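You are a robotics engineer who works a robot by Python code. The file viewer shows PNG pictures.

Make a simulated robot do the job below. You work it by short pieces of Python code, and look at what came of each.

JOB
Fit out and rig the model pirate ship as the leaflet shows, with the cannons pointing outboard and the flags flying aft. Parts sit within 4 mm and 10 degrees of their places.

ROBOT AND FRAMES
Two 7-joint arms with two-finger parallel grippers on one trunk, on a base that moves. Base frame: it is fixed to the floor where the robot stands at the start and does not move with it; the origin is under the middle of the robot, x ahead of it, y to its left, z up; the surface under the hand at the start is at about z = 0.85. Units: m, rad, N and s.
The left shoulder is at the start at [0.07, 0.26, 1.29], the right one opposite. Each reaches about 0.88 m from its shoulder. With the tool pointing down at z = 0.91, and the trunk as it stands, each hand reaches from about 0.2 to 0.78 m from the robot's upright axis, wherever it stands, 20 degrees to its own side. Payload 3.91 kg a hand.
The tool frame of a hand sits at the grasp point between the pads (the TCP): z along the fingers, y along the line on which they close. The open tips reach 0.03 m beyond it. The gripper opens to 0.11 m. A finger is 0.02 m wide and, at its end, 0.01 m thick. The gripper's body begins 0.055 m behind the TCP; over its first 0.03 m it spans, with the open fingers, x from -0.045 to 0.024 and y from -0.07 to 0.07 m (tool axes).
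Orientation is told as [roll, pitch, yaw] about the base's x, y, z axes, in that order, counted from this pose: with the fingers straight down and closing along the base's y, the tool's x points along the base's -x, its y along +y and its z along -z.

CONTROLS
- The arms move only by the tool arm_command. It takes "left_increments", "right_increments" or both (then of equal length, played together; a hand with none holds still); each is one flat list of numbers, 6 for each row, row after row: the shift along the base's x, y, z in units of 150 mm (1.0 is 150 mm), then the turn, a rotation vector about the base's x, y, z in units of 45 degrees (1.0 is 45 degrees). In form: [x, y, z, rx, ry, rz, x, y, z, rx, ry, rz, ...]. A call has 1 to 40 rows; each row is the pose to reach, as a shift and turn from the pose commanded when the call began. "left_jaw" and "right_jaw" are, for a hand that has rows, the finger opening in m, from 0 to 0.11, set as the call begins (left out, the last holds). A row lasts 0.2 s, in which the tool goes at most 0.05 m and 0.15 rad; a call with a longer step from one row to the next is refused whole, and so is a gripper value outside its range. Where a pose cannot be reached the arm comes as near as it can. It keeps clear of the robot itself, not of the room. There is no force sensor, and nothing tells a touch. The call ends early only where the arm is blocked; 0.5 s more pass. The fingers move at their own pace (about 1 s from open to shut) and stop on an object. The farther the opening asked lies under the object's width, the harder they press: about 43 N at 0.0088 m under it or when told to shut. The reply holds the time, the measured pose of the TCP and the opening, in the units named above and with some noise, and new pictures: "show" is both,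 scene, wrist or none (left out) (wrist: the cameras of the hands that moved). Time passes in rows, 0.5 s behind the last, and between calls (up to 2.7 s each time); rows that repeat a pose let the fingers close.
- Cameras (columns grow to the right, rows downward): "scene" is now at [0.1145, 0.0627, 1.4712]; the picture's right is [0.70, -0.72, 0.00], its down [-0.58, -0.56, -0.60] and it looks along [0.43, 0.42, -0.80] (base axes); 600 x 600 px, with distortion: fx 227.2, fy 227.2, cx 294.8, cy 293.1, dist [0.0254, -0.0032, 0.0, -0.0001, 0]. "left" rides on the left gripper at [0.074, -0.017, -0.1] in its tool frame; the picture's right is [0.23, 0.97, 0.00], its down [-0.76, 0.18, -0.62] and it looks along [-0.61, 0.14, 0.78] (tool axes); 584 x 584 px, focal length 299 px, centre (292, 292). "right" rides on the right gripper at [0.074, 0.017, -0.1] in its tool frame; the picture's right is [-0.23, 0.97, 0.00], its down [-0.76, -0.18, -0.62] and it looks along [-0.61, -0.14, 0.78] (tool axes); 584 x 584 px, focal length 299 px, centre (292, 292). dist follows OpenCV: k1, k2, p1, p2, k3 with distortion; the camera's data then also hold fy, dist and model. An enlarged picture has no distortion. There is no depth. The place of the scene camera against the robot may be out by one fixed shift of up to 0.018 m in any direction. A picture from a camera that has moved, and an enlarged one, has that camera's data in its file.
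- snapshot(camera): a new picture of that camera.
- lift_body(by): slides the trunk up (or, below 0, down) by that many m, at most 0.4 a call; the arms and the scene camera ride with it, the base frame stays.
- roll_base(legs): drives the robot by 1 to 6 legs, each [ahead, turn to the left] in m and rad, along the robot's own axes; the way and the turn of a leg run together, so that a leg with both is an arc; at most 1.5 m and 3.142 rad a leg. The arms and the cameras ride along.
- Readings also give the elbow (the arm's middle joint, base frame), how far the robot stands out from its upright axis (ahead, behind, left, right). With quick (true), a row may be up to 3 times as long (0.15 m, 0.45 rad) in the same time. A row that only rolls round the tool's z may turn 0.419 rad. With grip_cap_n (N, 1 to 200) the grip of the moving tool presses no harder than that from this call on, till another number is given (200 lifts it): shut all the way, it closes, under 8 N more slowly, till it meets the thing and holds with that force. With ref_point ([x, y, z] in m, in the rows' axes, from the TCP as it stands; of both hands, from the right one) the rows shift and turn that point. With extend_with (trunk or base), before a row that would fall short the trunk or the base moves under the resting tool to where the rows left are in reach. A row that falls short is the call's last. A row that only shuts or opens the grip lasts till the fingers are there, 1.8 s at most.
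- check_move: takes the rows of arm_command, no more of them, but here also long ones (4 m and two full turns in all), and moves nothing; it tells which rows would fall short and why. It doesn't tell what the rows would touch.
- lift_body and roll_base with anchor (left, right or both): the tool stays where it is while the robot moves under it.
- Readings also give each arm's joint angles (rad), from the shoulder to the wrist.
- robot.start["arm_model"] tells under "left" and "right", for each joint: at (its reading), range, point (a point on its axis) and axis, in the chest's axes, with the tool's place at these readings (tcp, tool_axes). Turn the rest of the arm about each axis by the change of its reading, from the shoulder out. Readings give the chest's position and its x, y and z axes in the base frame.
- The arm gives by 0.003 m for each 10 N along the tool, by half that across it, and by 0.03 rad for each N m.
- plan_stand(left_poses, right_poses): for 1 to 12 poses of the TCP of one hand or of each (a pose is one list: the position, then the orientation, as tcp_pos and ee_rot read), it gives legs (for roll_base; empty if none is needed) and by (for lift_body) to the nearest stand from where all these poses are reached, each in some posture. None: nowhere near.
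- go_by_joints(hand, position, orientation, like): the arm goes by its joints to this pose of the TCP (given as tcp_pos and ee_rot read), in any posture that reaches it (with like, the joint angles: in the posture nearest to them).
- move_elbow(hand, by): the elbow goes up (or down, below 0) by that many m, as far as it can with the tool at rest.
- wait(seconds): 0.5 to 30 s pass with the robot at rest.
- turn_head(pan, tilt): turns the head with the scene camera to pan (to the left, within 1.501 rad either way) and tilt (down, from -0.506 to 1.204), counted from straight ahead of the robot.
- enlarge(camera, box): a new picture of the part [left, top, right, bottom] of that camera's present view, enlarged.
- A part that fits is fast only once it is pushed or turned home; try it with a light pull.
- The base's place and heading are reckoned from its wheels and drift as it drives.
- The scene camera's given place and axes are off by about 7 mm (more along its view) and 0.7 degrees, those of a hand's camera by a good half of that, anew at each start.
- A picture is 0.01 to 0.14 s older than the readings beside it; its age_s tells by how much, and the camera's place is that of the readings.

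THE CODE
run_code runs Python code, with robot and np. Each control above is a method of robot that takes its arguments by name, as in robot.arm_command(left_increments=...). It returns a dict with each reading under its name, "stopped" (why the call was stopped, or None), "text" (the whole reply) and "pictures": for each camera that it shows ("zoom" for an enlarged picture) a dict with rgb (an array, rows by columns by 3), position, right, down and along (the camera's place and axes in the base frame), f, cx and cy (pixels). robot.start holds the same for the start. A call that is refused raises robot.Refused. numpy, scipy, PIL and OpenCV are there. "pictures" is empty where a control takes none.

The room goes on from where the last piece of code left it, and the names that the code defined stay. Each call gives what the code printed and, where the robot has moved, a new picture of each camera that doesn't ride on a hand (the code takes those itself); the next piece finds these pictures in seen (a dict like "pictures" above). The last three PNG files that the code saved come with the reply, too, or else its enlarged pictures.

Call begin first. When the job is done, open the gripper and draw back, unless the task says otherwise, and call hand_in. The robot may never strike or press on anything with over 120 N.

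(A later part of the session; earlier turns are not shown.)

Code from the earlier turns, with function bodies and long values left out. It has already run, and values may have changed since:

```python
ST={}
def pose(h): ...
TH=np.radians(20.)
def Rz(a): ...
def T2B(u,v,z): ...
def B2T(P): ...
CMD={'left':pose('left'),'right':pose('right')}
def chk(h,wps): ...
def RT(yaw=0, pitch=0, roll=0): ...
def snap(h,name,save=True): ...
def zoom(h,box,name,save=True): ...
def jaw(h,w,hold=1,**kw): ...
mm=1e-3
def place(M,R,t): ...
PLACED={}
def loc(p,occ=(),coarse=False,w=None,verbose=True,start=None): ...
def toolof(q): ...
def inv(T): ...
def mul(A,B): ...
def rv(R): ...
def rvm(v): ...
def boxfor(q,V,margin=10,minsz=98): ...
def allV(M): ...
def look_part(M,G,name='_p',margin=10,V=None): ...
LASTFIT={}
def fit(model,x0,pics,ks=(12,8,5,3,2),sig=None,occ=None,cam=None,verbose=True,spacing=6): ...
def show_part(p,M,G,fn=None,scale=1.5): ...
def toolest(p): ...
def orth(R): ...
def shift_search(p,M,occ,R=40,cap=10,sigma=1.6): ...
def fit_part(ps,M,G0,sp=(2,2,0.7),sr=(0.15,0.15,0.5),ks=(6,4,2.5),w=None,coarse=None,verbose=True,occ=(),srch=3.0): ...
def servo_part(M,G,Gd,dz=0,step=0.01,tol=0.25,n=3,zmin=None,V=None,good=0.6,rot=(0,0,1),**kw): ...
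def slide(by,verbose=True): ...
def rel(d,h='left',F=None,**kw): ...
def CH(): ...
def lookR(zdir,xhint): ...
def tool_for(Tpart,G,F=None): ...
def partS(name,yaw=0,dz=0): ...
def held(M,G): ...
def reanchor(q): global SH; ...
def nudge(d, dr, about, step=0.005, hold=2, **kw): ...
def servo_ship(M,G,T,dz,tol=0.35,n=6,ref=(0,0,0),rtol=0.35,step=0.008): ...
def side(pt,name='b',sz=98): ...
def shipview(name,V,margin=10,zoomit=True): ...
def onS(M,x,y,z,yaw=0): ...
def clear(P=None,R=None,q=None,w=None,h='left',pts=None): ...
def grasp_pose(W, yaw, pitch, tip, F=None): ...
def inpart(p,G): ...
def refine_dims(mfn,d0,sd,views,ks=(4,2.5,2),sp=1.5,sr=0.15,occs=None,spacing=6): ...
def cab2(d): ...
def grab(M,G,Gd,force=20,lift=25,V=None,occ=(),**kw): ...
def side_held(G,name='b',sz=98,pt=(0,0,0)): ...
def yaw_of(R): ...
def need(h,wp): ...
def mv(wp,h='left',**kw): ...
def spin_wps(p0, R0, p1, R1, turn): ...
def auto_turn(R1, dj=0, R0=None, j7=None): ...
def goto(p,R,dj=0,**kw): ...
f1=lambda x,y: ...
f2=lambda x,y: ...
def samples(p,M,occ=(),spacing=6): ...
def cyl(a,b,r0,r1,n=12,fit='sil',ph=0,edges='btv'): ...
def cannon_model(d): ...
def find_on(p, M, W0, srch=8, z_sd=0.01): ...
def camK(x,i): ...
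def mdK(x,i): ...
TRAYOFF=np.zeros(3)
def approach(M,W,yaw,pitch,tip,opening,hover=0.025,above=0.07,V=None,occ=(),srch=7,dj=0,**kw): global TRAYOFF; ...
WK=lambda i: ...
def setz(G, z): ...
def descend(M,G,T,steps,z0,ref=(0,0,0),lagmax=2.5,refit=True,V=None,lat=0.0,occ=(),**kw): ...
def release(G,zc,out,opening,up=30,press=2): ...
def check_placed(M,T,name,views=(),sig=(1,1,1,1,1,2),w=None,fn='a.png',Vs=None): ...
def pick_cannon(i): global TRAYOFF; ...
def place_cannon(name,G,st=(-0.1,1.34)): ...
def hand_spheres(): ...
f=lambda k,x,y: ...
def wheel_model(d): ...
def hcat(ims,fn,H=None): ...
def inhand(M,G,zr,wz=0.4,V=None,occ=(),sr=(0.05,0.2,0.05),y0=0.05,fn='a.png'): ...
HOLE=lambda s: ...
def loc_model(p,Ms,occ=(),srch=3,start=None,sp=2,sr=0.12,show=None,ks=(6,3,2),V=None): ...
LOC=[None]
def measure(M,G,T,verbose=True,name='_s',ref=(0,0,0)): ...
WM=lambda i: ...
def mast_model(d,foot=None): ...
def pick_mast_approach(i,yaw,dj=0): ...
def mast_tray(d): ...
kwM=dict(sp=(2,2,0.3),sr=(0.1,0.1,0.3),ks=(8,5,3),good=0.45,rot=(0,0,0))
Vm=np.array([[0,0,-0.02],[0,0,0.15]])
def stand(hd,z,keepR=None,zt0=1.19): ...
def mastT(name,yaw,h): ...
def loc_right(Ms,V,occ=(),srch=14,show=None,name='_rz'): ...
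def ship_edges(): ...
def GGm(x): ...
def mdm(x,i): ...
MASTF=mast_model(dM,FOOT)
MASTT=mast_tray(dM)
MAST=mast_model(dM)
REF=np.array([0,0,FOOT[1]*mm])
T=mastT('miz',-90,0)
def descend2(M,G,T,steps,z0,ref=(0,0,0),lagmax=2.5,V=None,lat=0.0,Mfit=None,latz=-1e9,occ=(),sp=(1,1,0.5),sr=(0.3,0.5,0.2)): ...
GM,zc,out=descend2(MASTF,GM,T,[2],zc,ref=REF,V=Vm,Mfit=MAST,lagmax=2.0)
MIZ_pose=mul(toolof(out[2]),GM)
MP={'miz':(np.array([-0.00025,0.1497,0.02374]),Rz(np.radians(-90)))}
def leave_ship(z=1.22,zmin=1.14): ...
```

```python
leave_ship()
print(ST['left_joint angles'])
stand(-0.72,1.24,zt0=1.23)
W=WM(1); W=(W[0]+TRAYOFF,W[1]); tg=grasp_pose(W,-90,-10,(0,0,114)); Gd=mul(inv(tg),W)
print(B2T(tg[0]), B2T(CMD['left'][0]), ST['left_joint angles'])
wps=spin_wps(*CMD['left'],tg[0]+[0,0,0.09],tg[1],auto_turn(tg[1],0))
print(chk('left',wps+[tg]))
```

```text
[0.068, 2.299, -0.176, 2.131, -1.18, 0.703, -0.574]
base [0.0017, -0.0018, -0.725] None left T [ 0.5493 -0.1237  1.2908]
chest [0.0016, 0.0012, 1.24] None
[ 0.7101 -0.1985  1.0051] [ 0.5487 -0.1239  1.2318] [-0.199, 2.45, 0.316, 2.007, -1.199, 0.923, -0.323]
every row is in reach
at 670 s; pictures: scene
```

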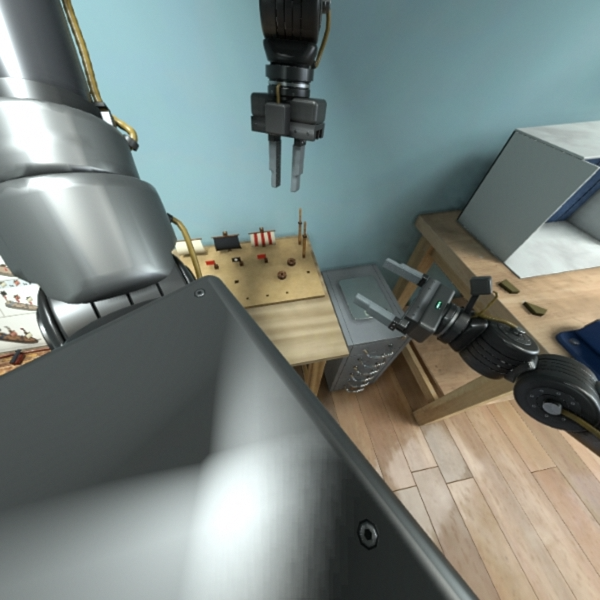

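```python
goto(tg[0]+[0,0,0.09],tg[1],jaw=0.03,verbose=False)
mv([(tg[0]+[0,0,0.045],tg[1])],hold=2)
G0=mul(inv(pose('left')),W)
p=look_part(MASTT,G0,V=Vm,margin=18); G=fit_part(p,MASTT,G0,srch=7,sp=(5,5,0.3),sr=(0.1,0.1,0.3),ks=(8,5,3)); show_part(p,MASTT,G,'a.png')
d=mul(pose('left'),G)[0]-W[0]; print('offset',np.round(B2T(d)*1e3,1),LASTFIT['score'],LASTFIT['good'])
```

```text
left at T [ 0.7103 -0.1995  1.048 ] err mm [ 0.2 -1.  -2.1] rot err [ 0.09  0.11 -0.09] w 0.0295
   q [-0.756, 2.155, 0.461, 1.637, -0.972, 0.384, 1.634] leaflet 0.271 elbow, wall 0.077 hand
fit [ 0.44  0.7  -0.41 -0.04 -0.    0.57] sd [0.03 0.08 0.21 0.04 0.02 0.16] n 263 med px 0.48 good 0.81
offset [ 0.4  0.7 -0.4] 0.7943673729896545 0.8060836501901141
at 676 s; pictures: scene, a.png
```

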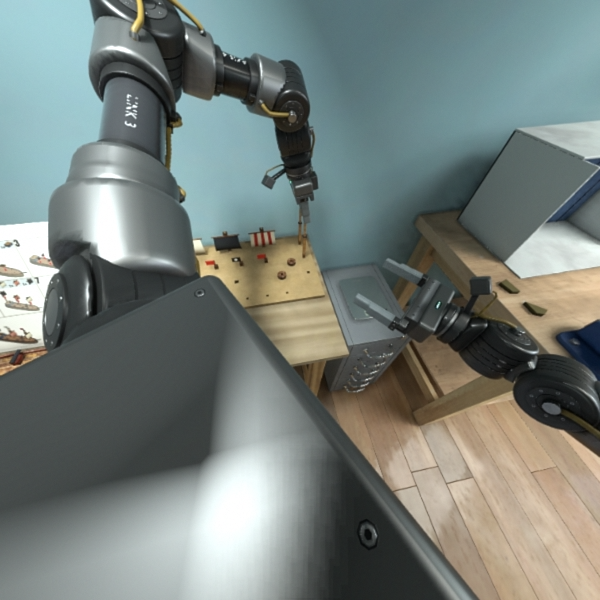

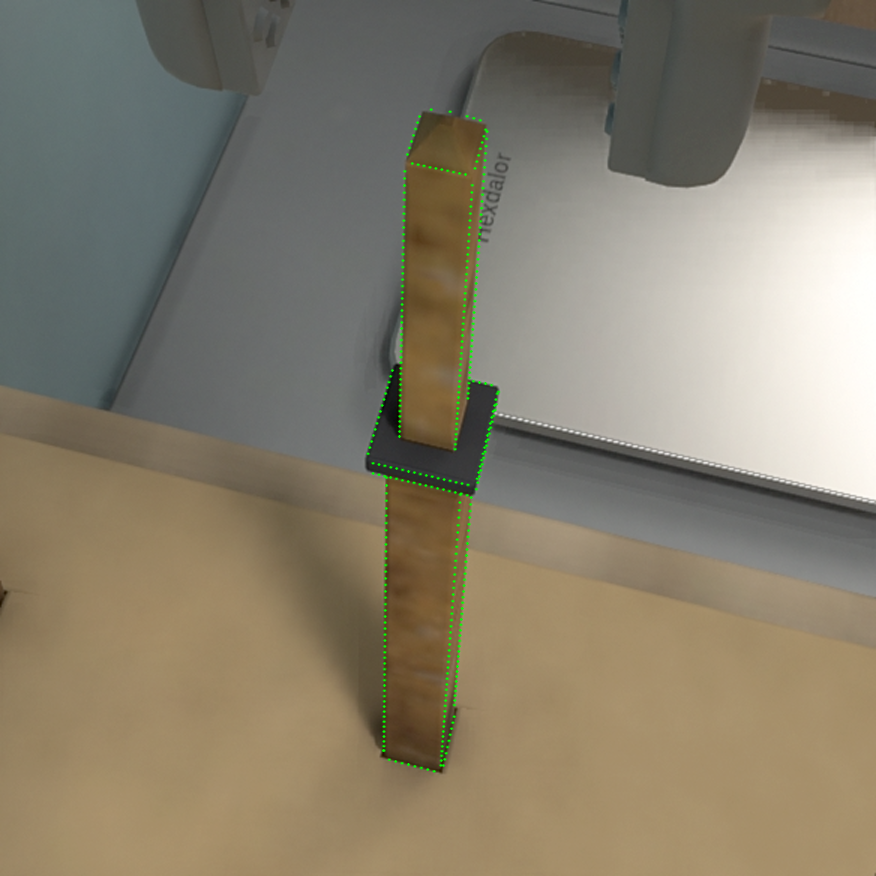

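```python
G,p=servo_part(MASTT,G,Gd,n=3,zmin=tg[0][2]-0.003,tol=0.6,V=Vm,**kwM); show_part(p,MASTT,G,'a.png')
```

```text
fit [ 0.16  0.33 -0.86 -0.02 -0.08  0.61] sd [0.03 0.08 0.16 0.05 0.02 0.16] n 285 med px 0.57 good 0.81
  part err [ 0.16  0.33 -0.86] [-0.02 -0.08  0.61] tcp z 1.0059 cmd 1.0067
fit [-0.24 -0.54 -0.62 -0.01 -0.08  0.54] sd [0.03 0.08 0.16 0.05 0.02 0.16] n 284 med px 0.49 good 0.77
  part err [-0.24 -0.54 -0.62] [-0.01 -0.08  0.54] tcp z 1.0057 cmd 1.0058
fit [ 0.32  0.32 -0.33  0.05 -0.03  0.57] sd [0.03 0.08 0.16 0.05 0.02 0.16] n 287 med px 0.58 good 0.83
  part err [ 0.32  0.32 -0.33] [ 0.05 -0.03  0.57] tcp z 1.0057 cmd 1.0052
at 679 s; pictures: scene, a.png
```

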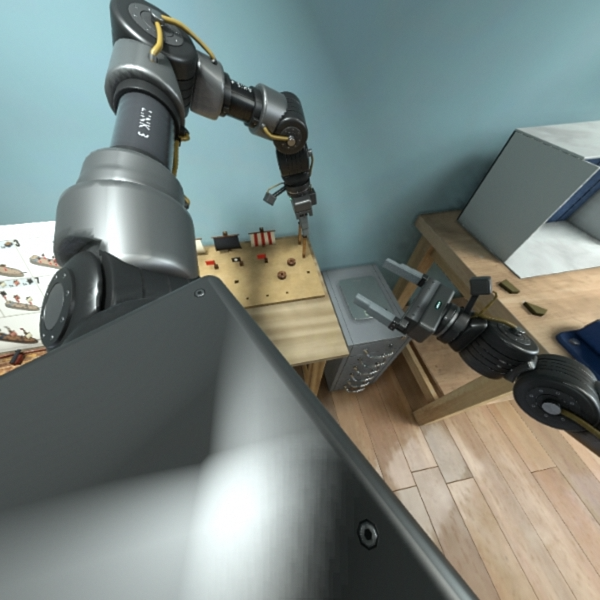

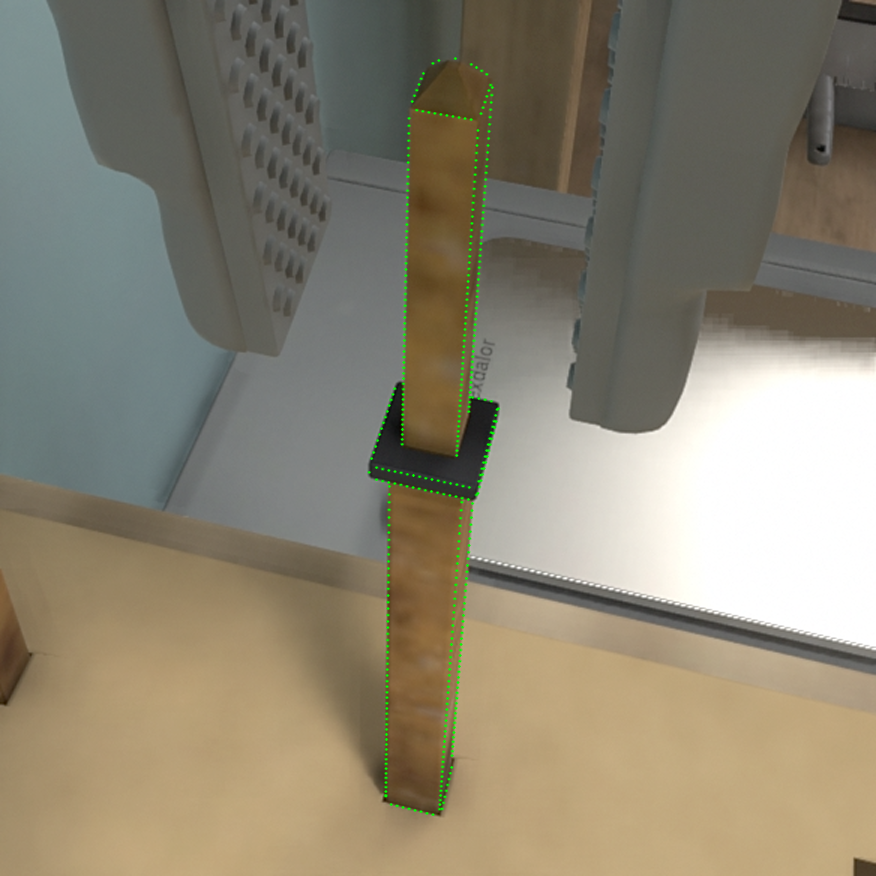

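```python
def mast_grab(G,Gd):
    jaw('left',0.0,hold=7,grip_cap_n=30)
    p=look_part(MASTT,G,V=Vm); G1=fit_part(p,MASTT,G,sp=(2,2,0.3),sr=(0.3,0.3,0.3),ks=(8,5,3)); print('closed',np.round(G1[0]*1e3,2),np.round(rv(Gd[1].T@G1[1]),2))
    rel((0,0,30),step=0.004,hold=2)
    p=look_part(MASTF,G1,V=Vm); G2=fit_part(p,MASTF,G1,sp=(1,1,0.3),sr=(0.3,0.5,0.3),ks=(8,5,3),srch=2); print('lifted',np.round(G2[0]*1e3,2),np.round(rv(Gd[1].T@G2[1]),2))
    show_part(p,MASTF,G2,'a.png'); return G2
GMold=GM
GM=mast_grab(G,Gd); print(GMold[0]*1e3, rv(Gd[1].T@GMold[1]))
```

```text
left at T [ 0.7103 -0.1985  1.006 ] err mm [-0.2 -1.3  0.8] rot err [ 0.09  0.17 -0.1 ] w 0.0056
fit [-0.28  0.11  0.25 -0.12  0.01 -0.16] sd [0.04 0.1  0.21 0.06 0.03 0.18] n 181 med px 0.41 good 0.79
closed [ 20.23   0.04 141.77] [-0.07 -0.02  0.41]
left at T [ 0.7109 -0.198   1.0355] err mm [ 0.3 -0.7  0.3] rot err [ 0.09  0.17 -0.1 ] w 0.0056
fit [ 0.12 -0.08  0.09 -0.07 -0.09 -0.36] sd [0.03 0.11 0.21 0.07 0.03 0.19] n 151 med px 0.19 good 0.89
lifted [ 20.14   0.17 141.69] [-0.14 -0.11  0.05]
[ 20.277    0.0532 141.6559] [-0.2979 -0.0136  0.3789]
at 684 s; pictures: scene, a.png
```

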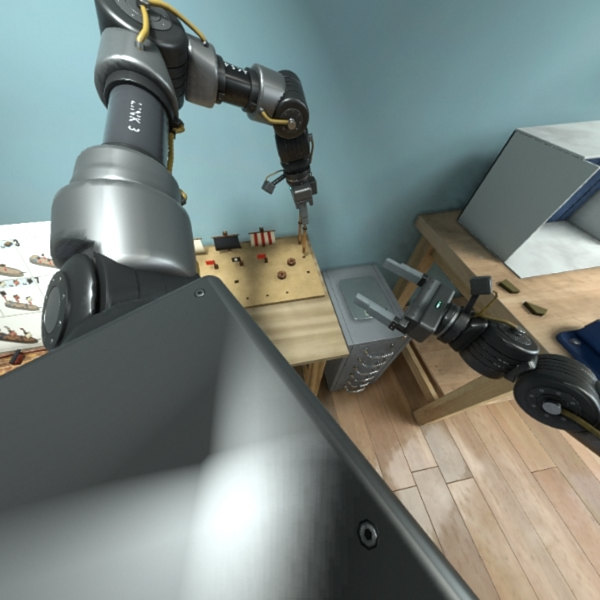

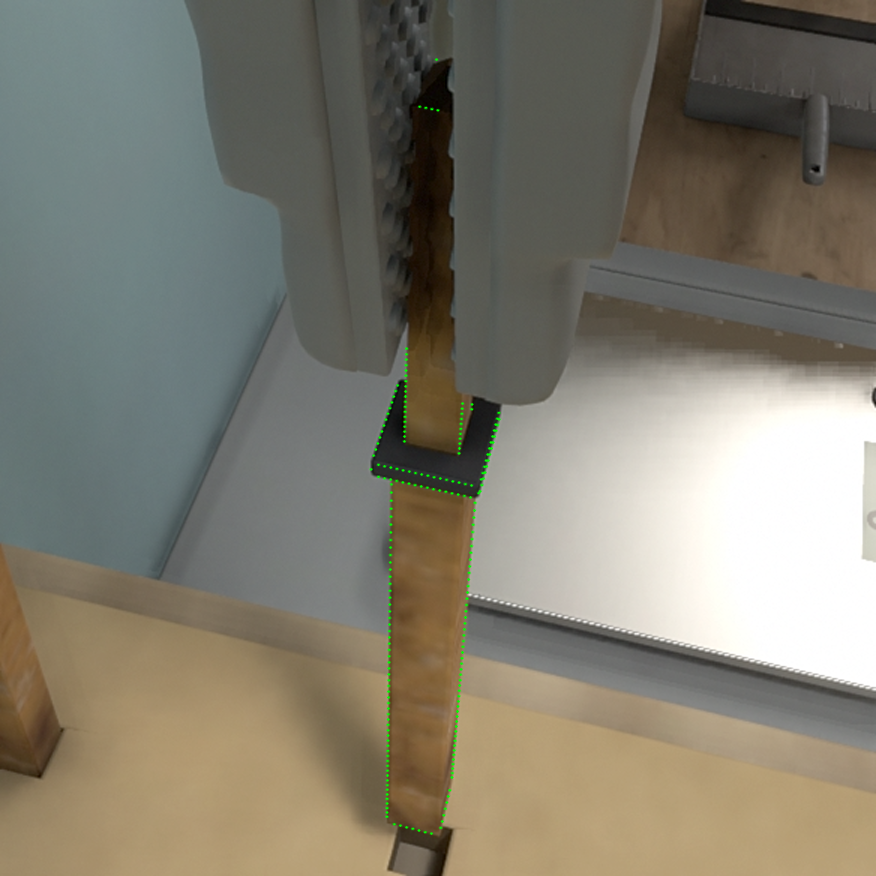

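```python
rel((0,0,40),step=0.01,verbose=False)
P,R=CMD['left']; mv([(np.r_[P[:2]-0.05*np.array([np.cos(TH),np.sin(TH)]),1.2],R)],verbose=False)
stand(-0.1,1.32,zt0=1.25)
T=mastT('main',-90,0)
tgs=[tool_for((T[0]+[0,0,h*mm],T[1]),GM) for h in (150,40,-22)]
print([B2T(t[0]) for t in tgs], B2T(CMD['left'][0]), ST['left_joint angles'])
wps=spin_wps(*CMD['left'],tgs[0][0],tgs[0][1],auto_turn(tgs[0][1],0))
print(chk('left',wps+tgs[1:]))
```

```text
chest [0.002, -0.0, 1.3211] None
base [0.002, 0.0018, -0.085] None left T [0.5156 0.2266 1.3287]
[array([0.4124, 0.4897, 1.1914]), array([0.4124, 0.4897, 1.0814]), array([0.4124, 0.4897, 1.0194])] [0.5156 0.2266 1.3287] [-0.023, 2.25, 0.445, 2.149, -1.239, 0.712, 2.011]
every row is in reach
at 692 s; pictures: scene
```

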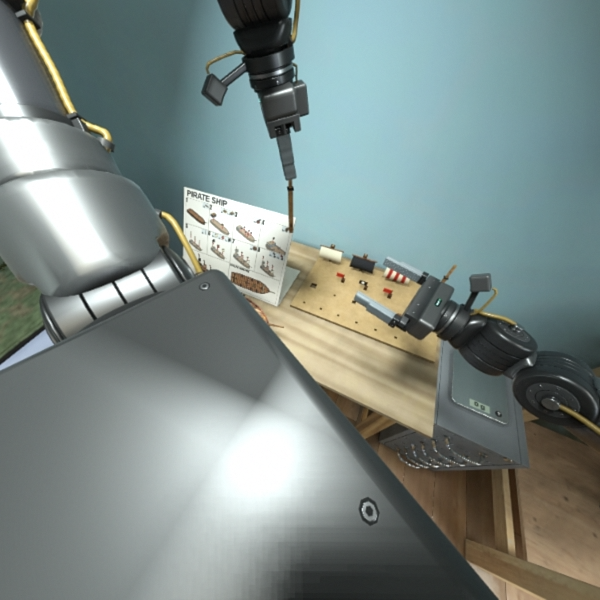

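```python
goto(*tgs[0],verbose=False); mv([tgs[1]],hold=2)
p=snap('left','b'); q=loc(p,held(MASTF,GM),coarse=True); reanchor(q)
pp=look_part(MASTF,GM,V=Vm); G2=fit_part(pp,MASTF,GM,sp=(1,1,0.3),sr=(0.3,0.5,0.3),ks=(8,5,3),srch=2); show_part(pp,MASTF,G2,'a.png')
print(G2[0]*1e3, GM[0]*1e3)
e,er,q=measure(MASTF,GM,T,ref=REF)
```

```text
left at T [0.4101 0.4907 1.0817] err mm [-2.4  1.1  0.3] rot err [ 0.4  -0.05  0.12] w 0.0056
   q [0.459, 2.093, -1.004, 2.1, -1.077, 0.274, -0.939] leaflet 0.125 hand, wall 0.316 hand
coarse 212 / 212
loc n 366 / 376 med 0.07 d mm [0.23 0.   1.12] d deg [ 0.04  0.07 -0.  ] sd [0.13 0.06 0.06]
ship moved by [-0.2 -0.1 -1.1] 0.0
fit [-0.07  0.04 -0.1   0.02  0.06  0.08] sd [0.03 0.1  0.2  0.06 0.03 0.18] n 150 med px 0.15 good 0.95
[ 20.1929   0.0991 141.7834] [ 20.1363   0.1681 141.6924]
  pos err [-1.82  1.38 42.38] rot [ 0.35 -0.07 -0.  ] n 366 sd [0.13 0.06 0.06] d [-0.  0.  0.] w 0.0056
at 698 s; pictures: scene, b.png, a.png
```

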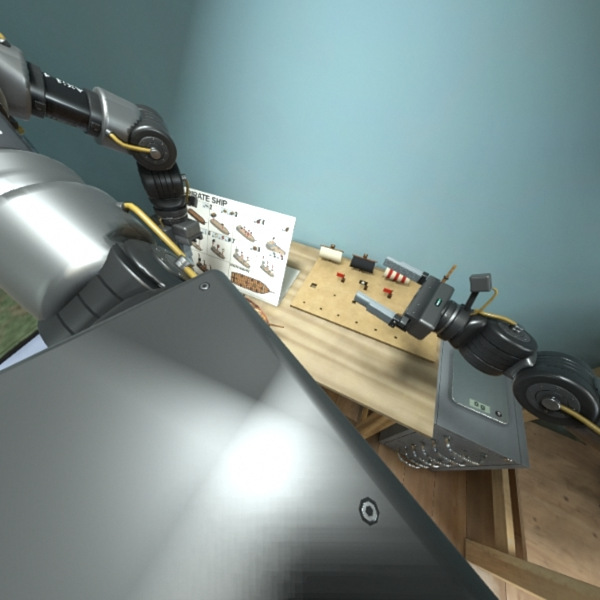

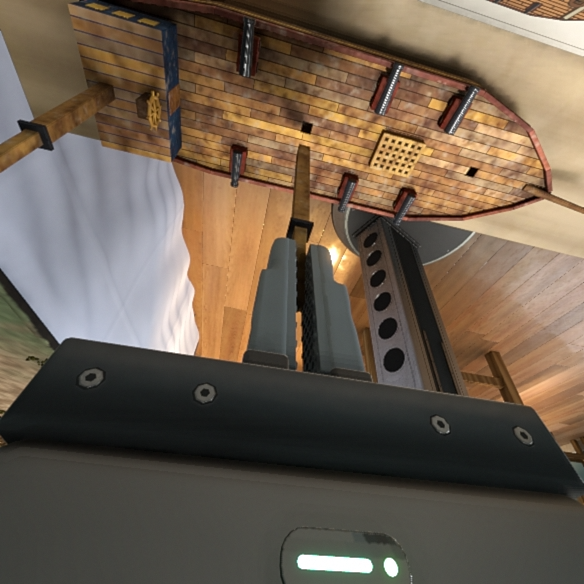

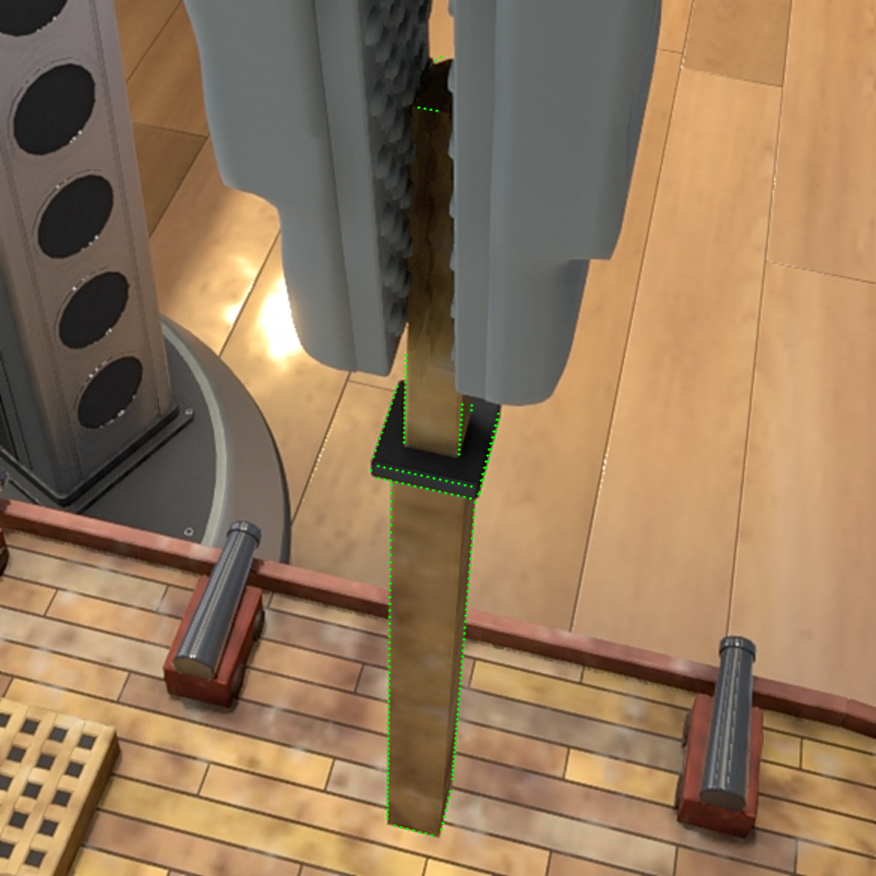

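```python
GM=G2
nudge([1.8,-1.4,-28],[0,0,0],GM[0],step=0.008)
e,er,q=servo_ship(MASTF,GM,T,4,tol=0.3,ref=REF)
GM,zc,out=descend2(MASTF,GM,T,[2,1.5,1.5,1.5,2,2],e[2]+4,ref=REF,V=Vm,Mfit=MAST,lat=0.7,latz=-1.5,lagmax=2.0)
zoom('left',boxfor(out[2],[[0,0,0],[0,0,0.03]],30),'a')
```

```text
pos err [ 0.57 -1.49  9.  ] rot [ 0.4  -0.04  0.07] n 358 sd [0.1  0.05 0.05] d [-1.7 -1.5 -0.9] w 0.0056
  pos err [-0.15 -0.78  1.19] rot [-0.29  0.16  0.07] n 344 sd [0.09 0.04 0.05] d [-0.7 -1.3  0.3] w 0.0056
  pos err [-0.64 -0.98 -0.45] rot [-0.29  0.19  0.07] n 345 sd [0.09 0.04 0.05] d [-1.9 -1.2 -0.4] w 0.0056
  pos err [ 0.14  0.77 -0.65] rot [ 0.4  -0.05  0.08] n 353 sd [0.09 0.04 0.05] d [-1.  -1.1  0.2] w 0.0056
  pos err [ 0.55 -0.15 -1.08] rot [-0.11 -0.27  0.05] n 344 sd [0.09 0.04 0.05] d [-0.6 -0.6 -0.5] w 0.0056
  pos err [1.23 0.08 0.35] rot [-0.11 -0.26  0.07] n 351 sd [0.09 0.04 0.05] d [-1.1 -0.7 -0.3] w 0.0056
  pos err [0.69 0.01 0.15] rot [-0.3   0.19  0.08] n 343 sd [0.09 0.04 0.05] d [-0.9 -0.7  0.1] w 0.0056
  cmd z 2.1 pos [ 0.43 -0.07  2.34] rot [-0.3  0.2  0.1] lag 0.19 n 348 slip [-0.  -0.   0.  -0.   0.   0.1] 0.97
  cmd z 0.6 pos [-0.21 -0.2   0.73] rot [-0.3  0.2  0.1] lag 0.08 n 348 slip [-0.  -0.   0.  -0.   0.   0.1] 0.96
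  cmd z -0.9 pos [ 0.07  0.06 -0.76] rot [-0.3  0.2  0.1] lag 0.09 n 341 slip [-0.  -0.   0.  -0.   0.   0.1] 0.93
  cmd z -2.4 pos [-0.14 -0.21 -1.83] rot [-0.3  0.1  0.1] lag 0.52 n 340 slip [-0.   0.   0.  -0.   0.   0.1] 0.97
  cmd z -4.4 pos [-0.15  0.04 -4.33] rot [-0.3  0.2  0.1] lag 0.02 n 343 slip [-0.  -0.   0.  -0.   0.   0.1] 0.96
  cmd z -6.4 pos [-0.14 -0.11 -5.63] rot [-0.3  0.1  0.1] lag 0.73 n 342 slip [-0.   0.   0.  -0.   0.   0.1] 0.96
at 708 s; pictures: scene, a.png
```

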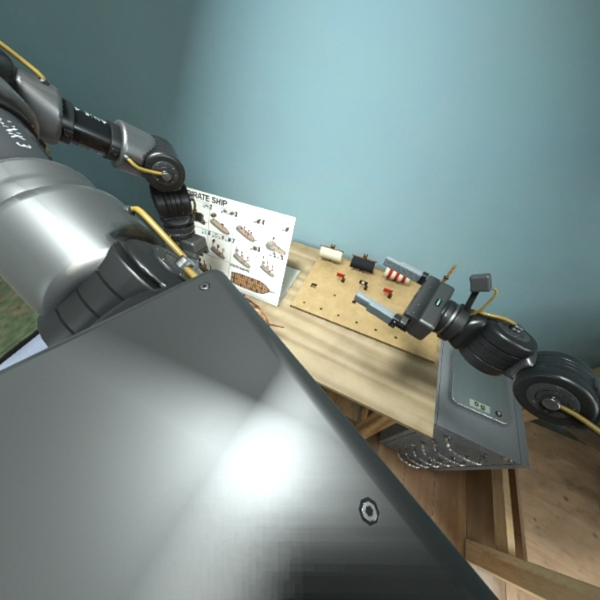

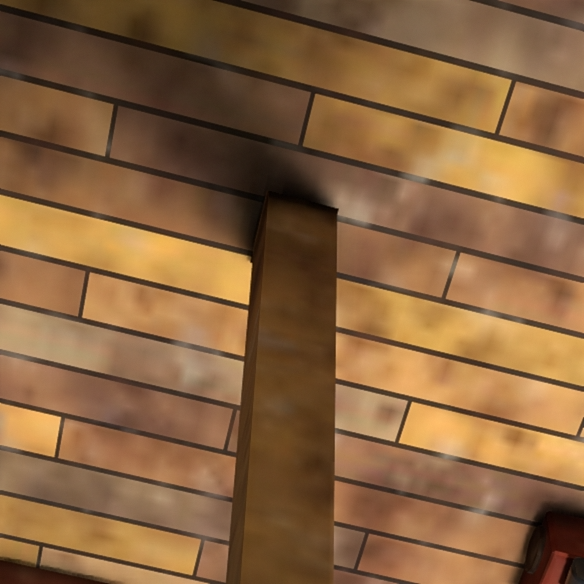

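```python
GM,zc,out=descend2(MASTF,GM,T,[3,3,3,2,2,2,2,2,2],zc,ref=REF,V=Vm,Mfit=MAST,lagmax=3.0)
```

```text
cmd z -9.4 pos [-0.08  0.13 -9.13] rot [-0.4  0.2  0.1] lag 0.22 n 341 slip [-0.   0.  -0.   0.   0.   0.1] 0.96
  cmd z -12.4 pos [ -0.08   0.34 -11.73] rot [-0.1  0.4  0. ] lag 0.63 n 340 slip [ 0.1 -0.  -0.   0.  -0.   0.1] 0.93
  cmd z -15.4 pos [ -0.16   0.53 -15.14] rot [-0.1  0.4  0.1] lag 0.21 n 343 slip [ 0.3  0.  -0.   0.  -0.1  0.1] 0.94
  cmd z -17.4 pos [ -0.18   0.49 -17.66] rot [0.  0.4 0.1] lag -0.31 n 338 slip [ 0.3 -0.  -0.   0.  -0.1  0.1] 0.94
  cmd z -19.4 pos [ -0.18   0.33 -18.97] rot [0.1 0.3 0.1] lag 0.38 n 341 slip [ 0.2  0.   0.  -0.  -0.1  0.1] 0.94
  cmd z -21.4 pos [ -0.19   0.28 -19.02] rot [0.1 0.1 0.1] lag 2.33 n 339 slip [ 0.2  0.   0.  -0.  -0.1  0.1] 0.95
  cmd z -23.4 pos [ -0.2    0.24 -19.06] rot [0.2 0.2 0.1] lag 4.29 n 340 slip [ 0.1  0.   0.  -0.  -0.1  0.1] 0.96
  blocked
at 714 s; pictures: scene, 1328_zoom.png, 1331_zoom.png, 1334_zoom.png
```

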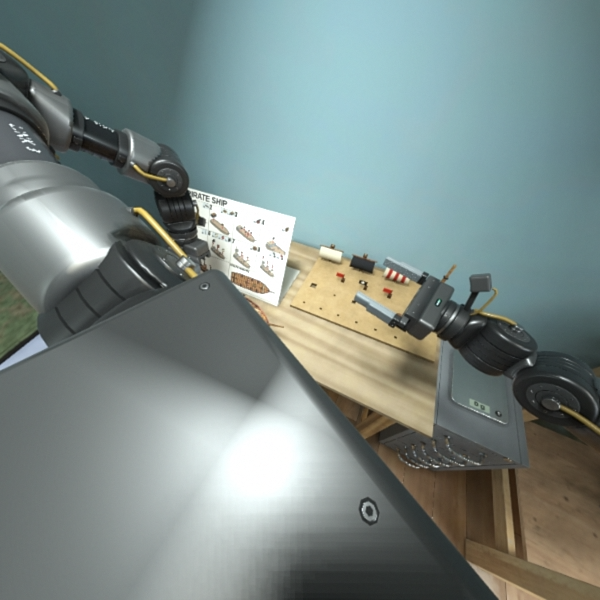

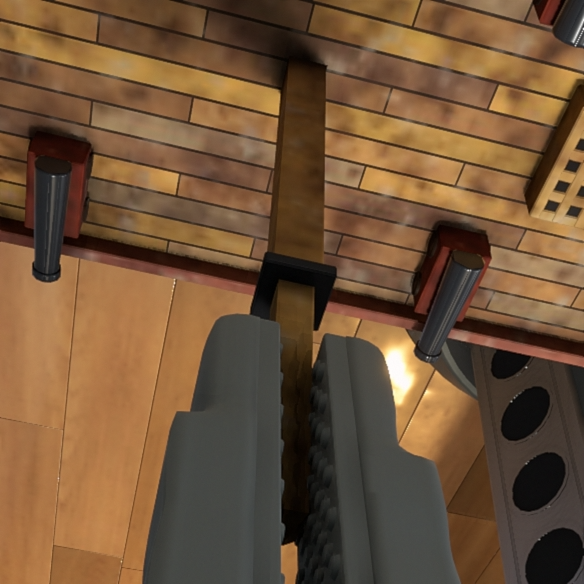

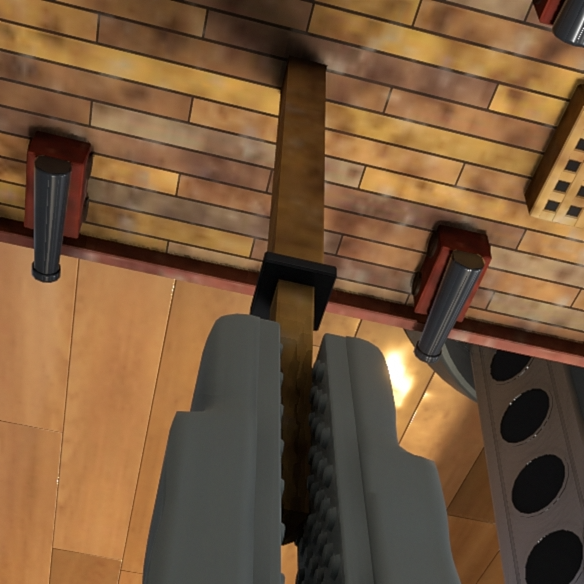

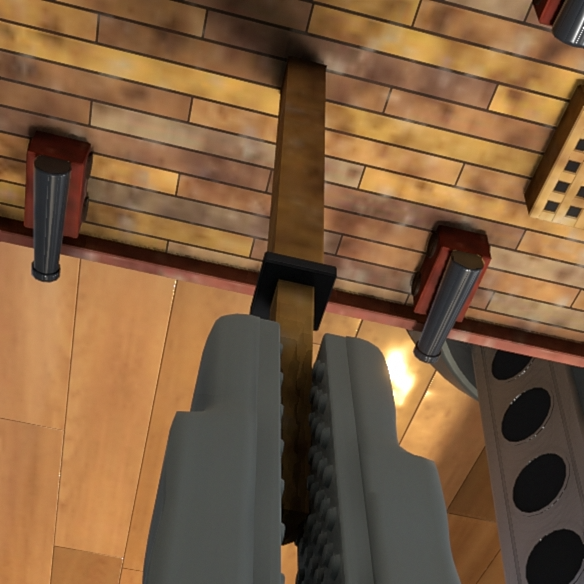

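```python
Pm=mul(toolof(out[2]),GM); print(Pm[0]*1e3,rv(Pm[1]))
release(GM,zc,out,0.03,up=60,press=0)
MP['main']=(np.array([0,0,-0.0081]),Rz(np.radians(-90))); PLACED['main']=place(MAST,MP['main'][1],MP['main'][0])
p=snap('left','a'); r=side(np.array([0,0.0,0.09]),'b',sz=250)
leave_ship()
stand(-0.72,1.24,zt0=1.23)
W=WM(2); W=(W[0]+TRAYOFF,W[1]); tg=grasp_pose(W,0,-10,(0,0,114)); Gd=mul(inv(tg),W)
print(B2T(tg[0]), B2T(CMD['left'][0]), ST['left_joint angles'])
for dj in (0,):
    a=auto_turn(tg[1],dj); wps=spin_wps(*CMD['left'],tg[0]+[0,0,0.09],tg[1],a)
    print(a,chk('left',wps+[tg]))
```

```text
[-0.1559  0.2063 -8.1067] [ -0.0527   0.3372 -89.9309]
base [-0.0003, -0.0025, -0.712] None left T [ 0.5465 -0.1161  1.3115]
chest [0.0006, 0.0, 1.2395] None
[ 0.7799 -0.2036  1.0051] [ 0.5454 -0.1187  1.2321] [-0.199, 2.449, 0.328, 2.016, -1.204, 0.929, -0.318]
-144.66807032059862 every row is in reach
at 727 s; pictures: scene, a.png, b.png
```

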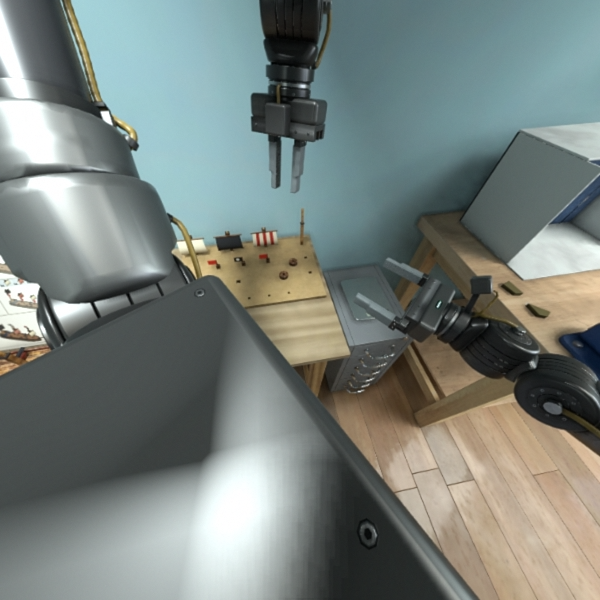

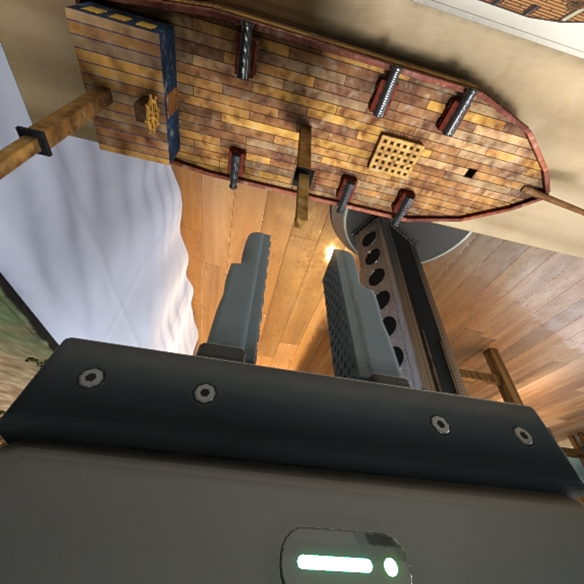

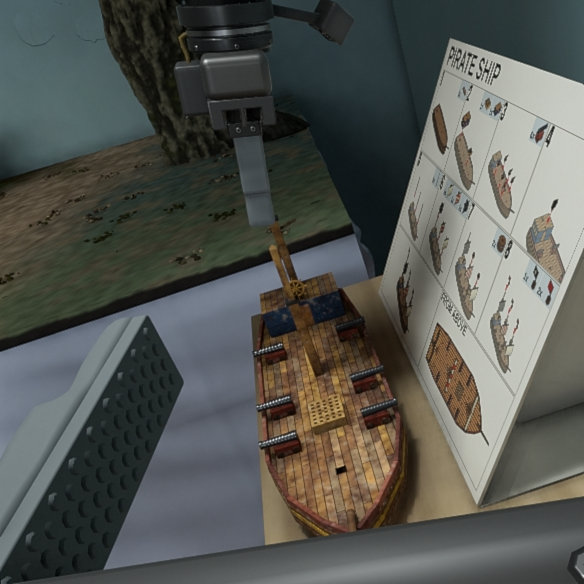

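```python
goto(tg[0]+T2B(-0.03,0,0.12),tg[1],jaw=0.03)
mv([(tg[0]+[0,0,0.08],tg[1]),(tg[0]+[0,0,0.045],tg[1])],hold=2)
G0=mul(inv(pose('left')),W)
p=look_part(MASTT,G0,V=Vm,margin=18); G=fit_part(p,MASTT,G0,srch=7,sp=(5,5,0.3),sr=(0.1,0.1,0.3),ks=(8,5,3)); show_part(p,MASTT,G,'a.png')
d=mul(pose('left'),G)[0]-W[0]; print('offset',np.round(B2T(d)*1e3,1),LASTFIT['score'],LASTFIT['good'])
snap('left','b');
```

```text
left at T [ 0.7495 -0.2041  1.1252] err mm [-0.4 -0.5  0.1] rot err [ 0.23  0.09 -0.02] w 0.0297
   q [-0.656, 2.532, 0.096, 1.506, -0.808, 0.583, -3.014] leaflet 0.398 elbow, wall 0.067 hand
left at T [ 0.7815 -0.2029  1.0507] err mm [1.6 0.6 0.6] rot err [0.17 0.03 0.14] w 0.0297
   q [-0.838, 2.508, 0.056, 1.415, -0.648, 0.529, -2.986] leaflet 0.375 elbow, wall 0.035 hand
fit [1.12 2.76 0.05 0.02 0.18 0.89] sd [0.09 0.03 0.21 0.02 0.04 0.16] n 265 med px 0.44 good 0.8
offset [1.1 2.8 0.1] 0.7099395394325256 0.7962264150943397
at 733 s; pictures: scene, a.png, b.png
```

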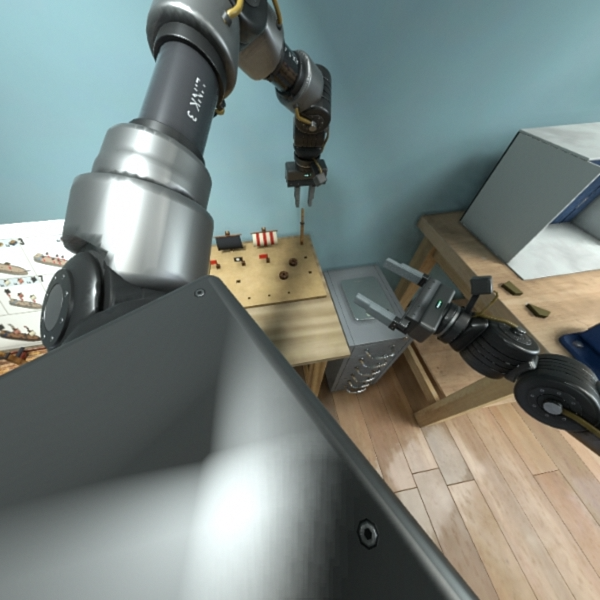

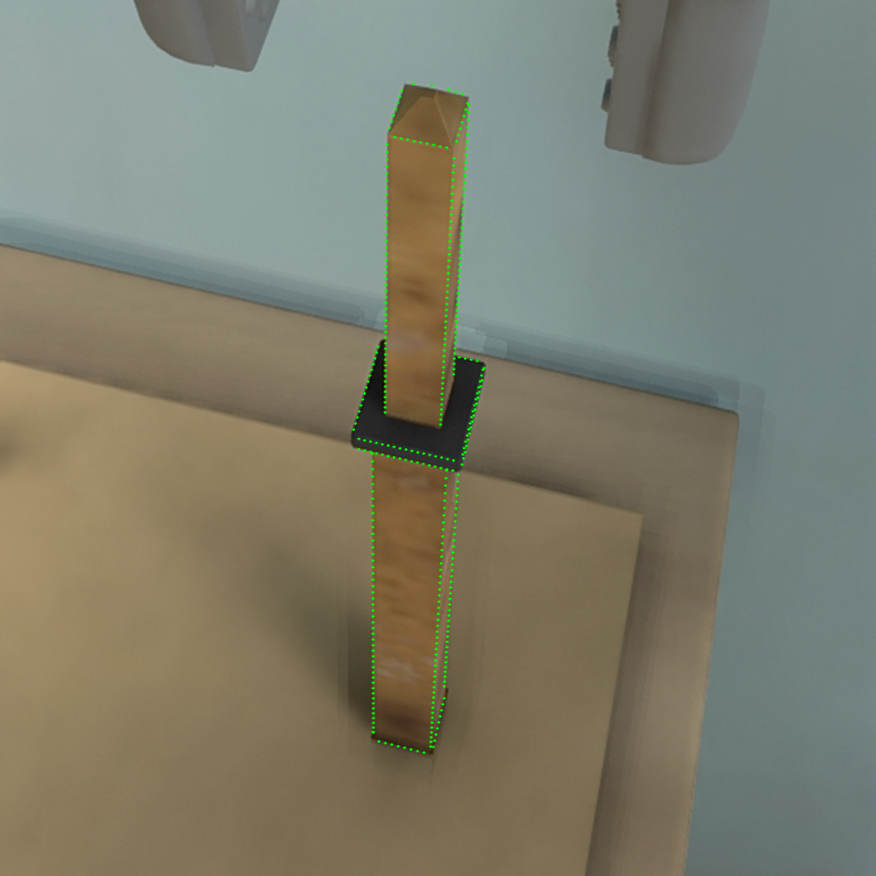

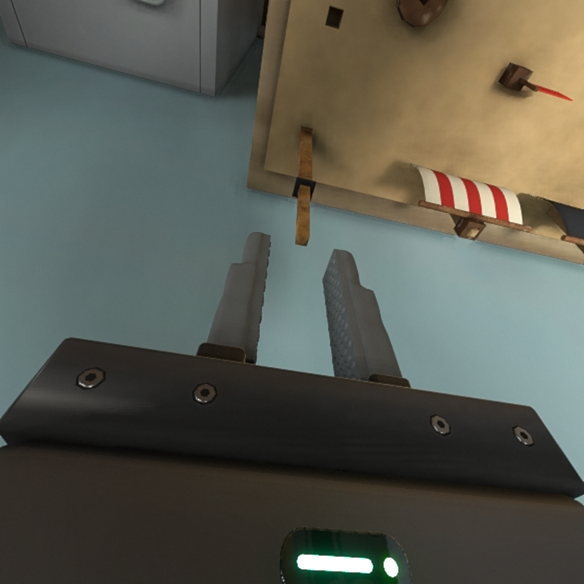

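```python
print(robot.start['arm_model']['left'][6] if isinstance(robot.start['arm_model']['left'],list) else robot.start['arm_model']['left'].keys())
G,p=servo_part(MASTT,G,Gd,n=4,zmin=tg[0][2]-0.003,tol=0.6,V=Vm,**kwM); show_part(p,MASTT,G,'b.png')
print(ST['left_joint angles'],clear())
```

```text
dict_keys(['at', 'range', 'point', 'axis', 'slides', 'tcp', 'tool_axes'])
fit [-0.55 -0.2  -0.31 -0.22  0.18  0.94] sd [0.08 0.03 0.15 0.02 0.05 0.15] n 290 med px 0.47 good 0.83
  part err [-0.55 -0.2  -0.31] [-0.22  0.18  0.94] tcp z 1.0047 cmd 1.0045
fit [ 0.48 -0.08 -0.02 -0.21  0.22  0.95] sd [0.09 0.03 0.15 0.02 0.05 0.15] n 289 med px 0.44 good 0.83
  part err [ 0.48 -0.08 -0.02] [-0.21  0.22  0.95] tcp z 1.0038 cmd 1.0041
fit [ 0.43  0.17  0.09 -0.21  0.24  0.92] sd [0.09 0.03 0.15 0.02 0.05 0.15] n 288 med px 0.46 good 0.84
  part err [0.43 0.17 0.09] [-0.21  0.24  0.92] tcp z 1.0037 cmd 1.0041
fit [-0.92  0.4  -0.35 -0.18  0.18  0.96] sd [0.08 0.03 0.15 0.02 0.05 0.15] n 289 med px 0.46 good 0.83
  part err [-0.92  0.4  -0.35] [-0.18  0.18  0.96] tcp z 1.0043 cmd 1.0042
[-0.929, 2.487, 0.073, 1.414, -0.593, 0.461, -2.96] leaflet 0.362 elbow, wall 0.036 hand
at 737 s; pictures: scene, b.png
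```

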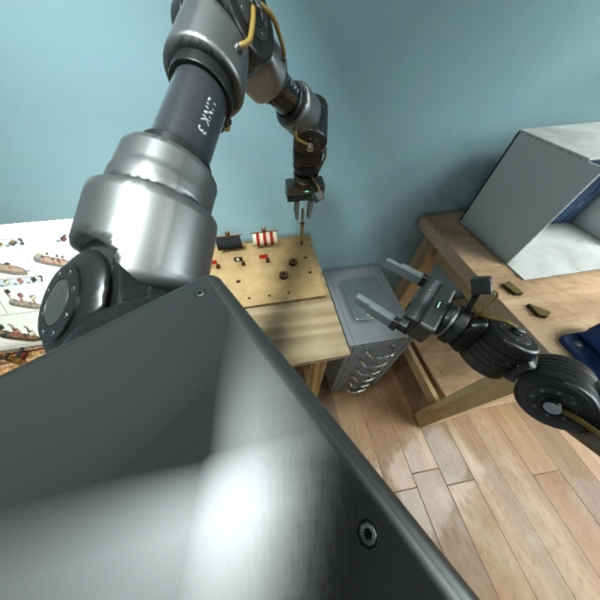

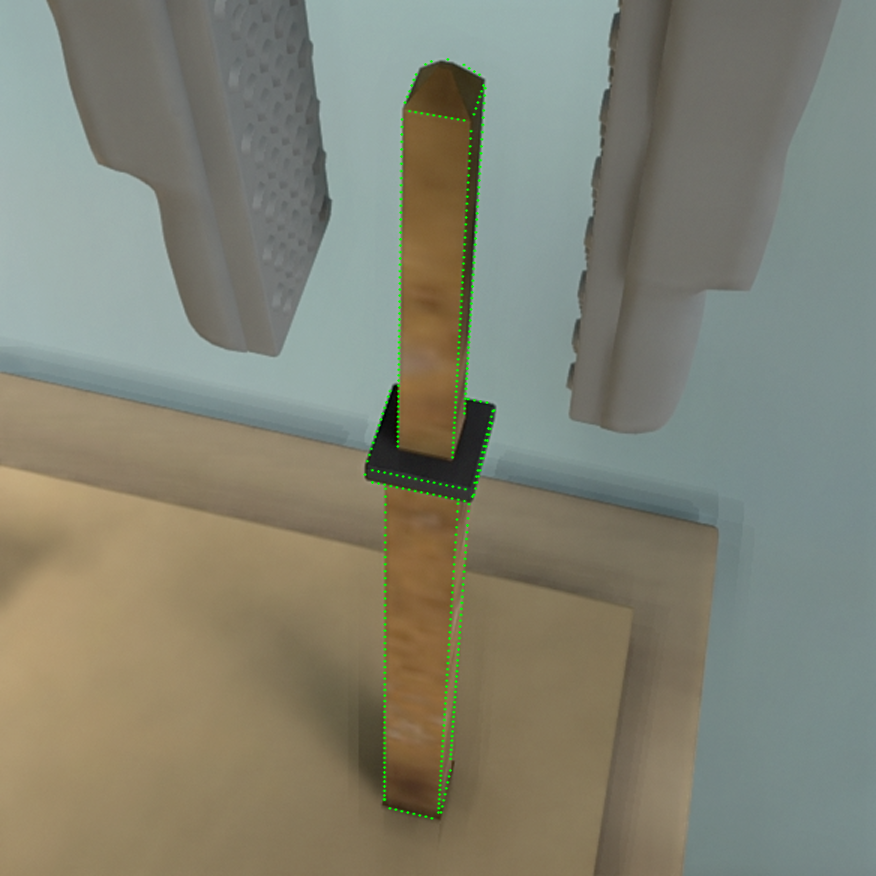

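```python
print(robot.start['arm_model']['left']['range'])
GM=mast_grab(G,Gd); print(ST['left_joint angles'])
```

```text
[[-1.15192, 2.96706], [-0.40143, 2.56563], [-2.56563, 2.56563], [0.03491, 2.51327], [-1.46608, 1.46608], [-2.00713, 2.00713], [-3.00197, 3.00197]]
left at T [ 0.7806 -0.2019  1.0044] err mm [0.7 0.3 0.2] rot err [0.28 0.03 0.16] w 0.0056
fit [-0.02 -0.03  0.34  0.36 -0.16  0.1 ] sd [0.1  0.04 0.2  0.03 0.07 0.19] n 180 med px 0.38 good 0.79
closed [ 20.72   0.38 141.62] [0.18 0.02 1.05]
left at T [ 0.7804 -0.2014  1.0334] err mm [ 0.4  0.8 -0.8] rot err [0.28 0.03 0.16] w 0.0056
fit [ 0.06 -0.27  0.16 -0.1  -0.09 -0.29] sd [0.11 0.04 0.22 0.03 0.07 0.2 ] n 152 med px 0.41 good 0.77
lifted [ 20.63   0.11 141.47] [ 0.08 -0.07  0.76]
[-0.862, 2.503, 0.049, 1.428, -0.616, 0.503, -2.969]
at 742 s; pictures: scene, a.png
```

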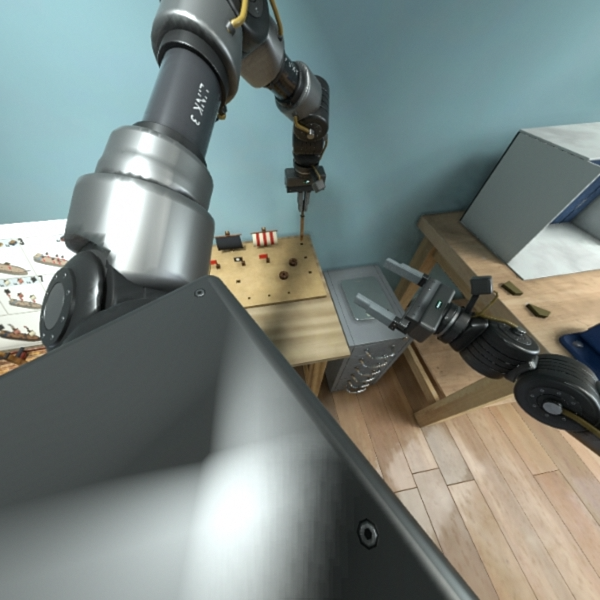

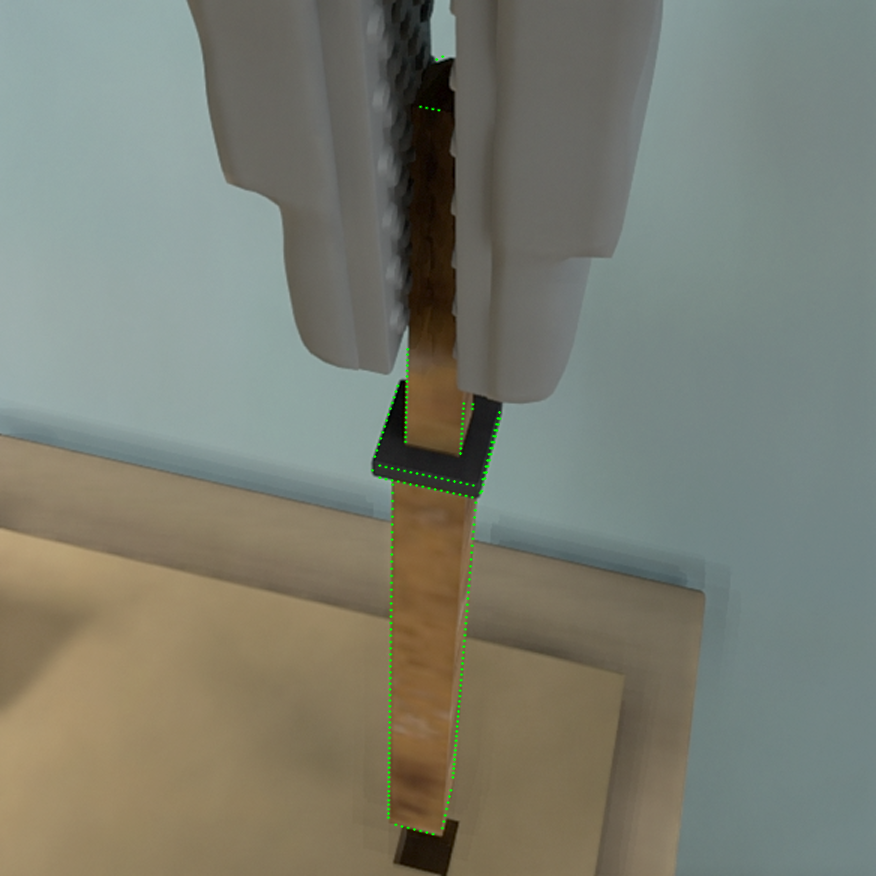

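```python
rel((0,0,40),step=0.01,verbose=False)
R1=RT(90,-10); 
mv(spin_wps(*CMD['left'],T2B(0.66,-0.17,1.2),R1,90))
stand(-0.1,1.35,zt0=1.25)
T=mastT('fore',180,0)
tgs=[tool_for((T[0]+[0,0,h*mm],T[1]),GM) for h in (170,40,-22)]
print([B2T(t[0]) for t in tgs], B2T(CMD['left'][0]), ST['left_joint angles'])
wps=spin_wps(*CMD['left'],tgs[0][0],tgs[0][1],auto_turn(tgs[0][1],0))
print(auto_turn(tgs[0][1],0),chk('left',wps+tgs[1:]))
```

```text
left at T [ 0.6603 -0.1685  1.201 ] err mm [0.3 1.5 1. ] rot err [-0.15  0.17  0.32] w 0.0056
   q [-0.529, 2.548, 0.298, 1.583, -1.297, 0.805, -1.597] leaflet 0.414 elbow, wall 0.127 hand
chest [0.0024, -0.0014, 1.3495] None
base [0.0038, 0.0016, -0.092] None left T [0.5137 0.2236 1.3594]
[array([0.4139, 0.3296, 1.2101]), array([0.4139, 0.3296, 1.0801]), array([0.4139, 0.3296, 1.0181])] [0.5137 0.2236 1.3594] [-0.206, 2.52, 0.393, 2.03, -1.316, 0.878, -1.285]
54.473018976057574 every row is in reach
at 753 s; pictures: scene
```

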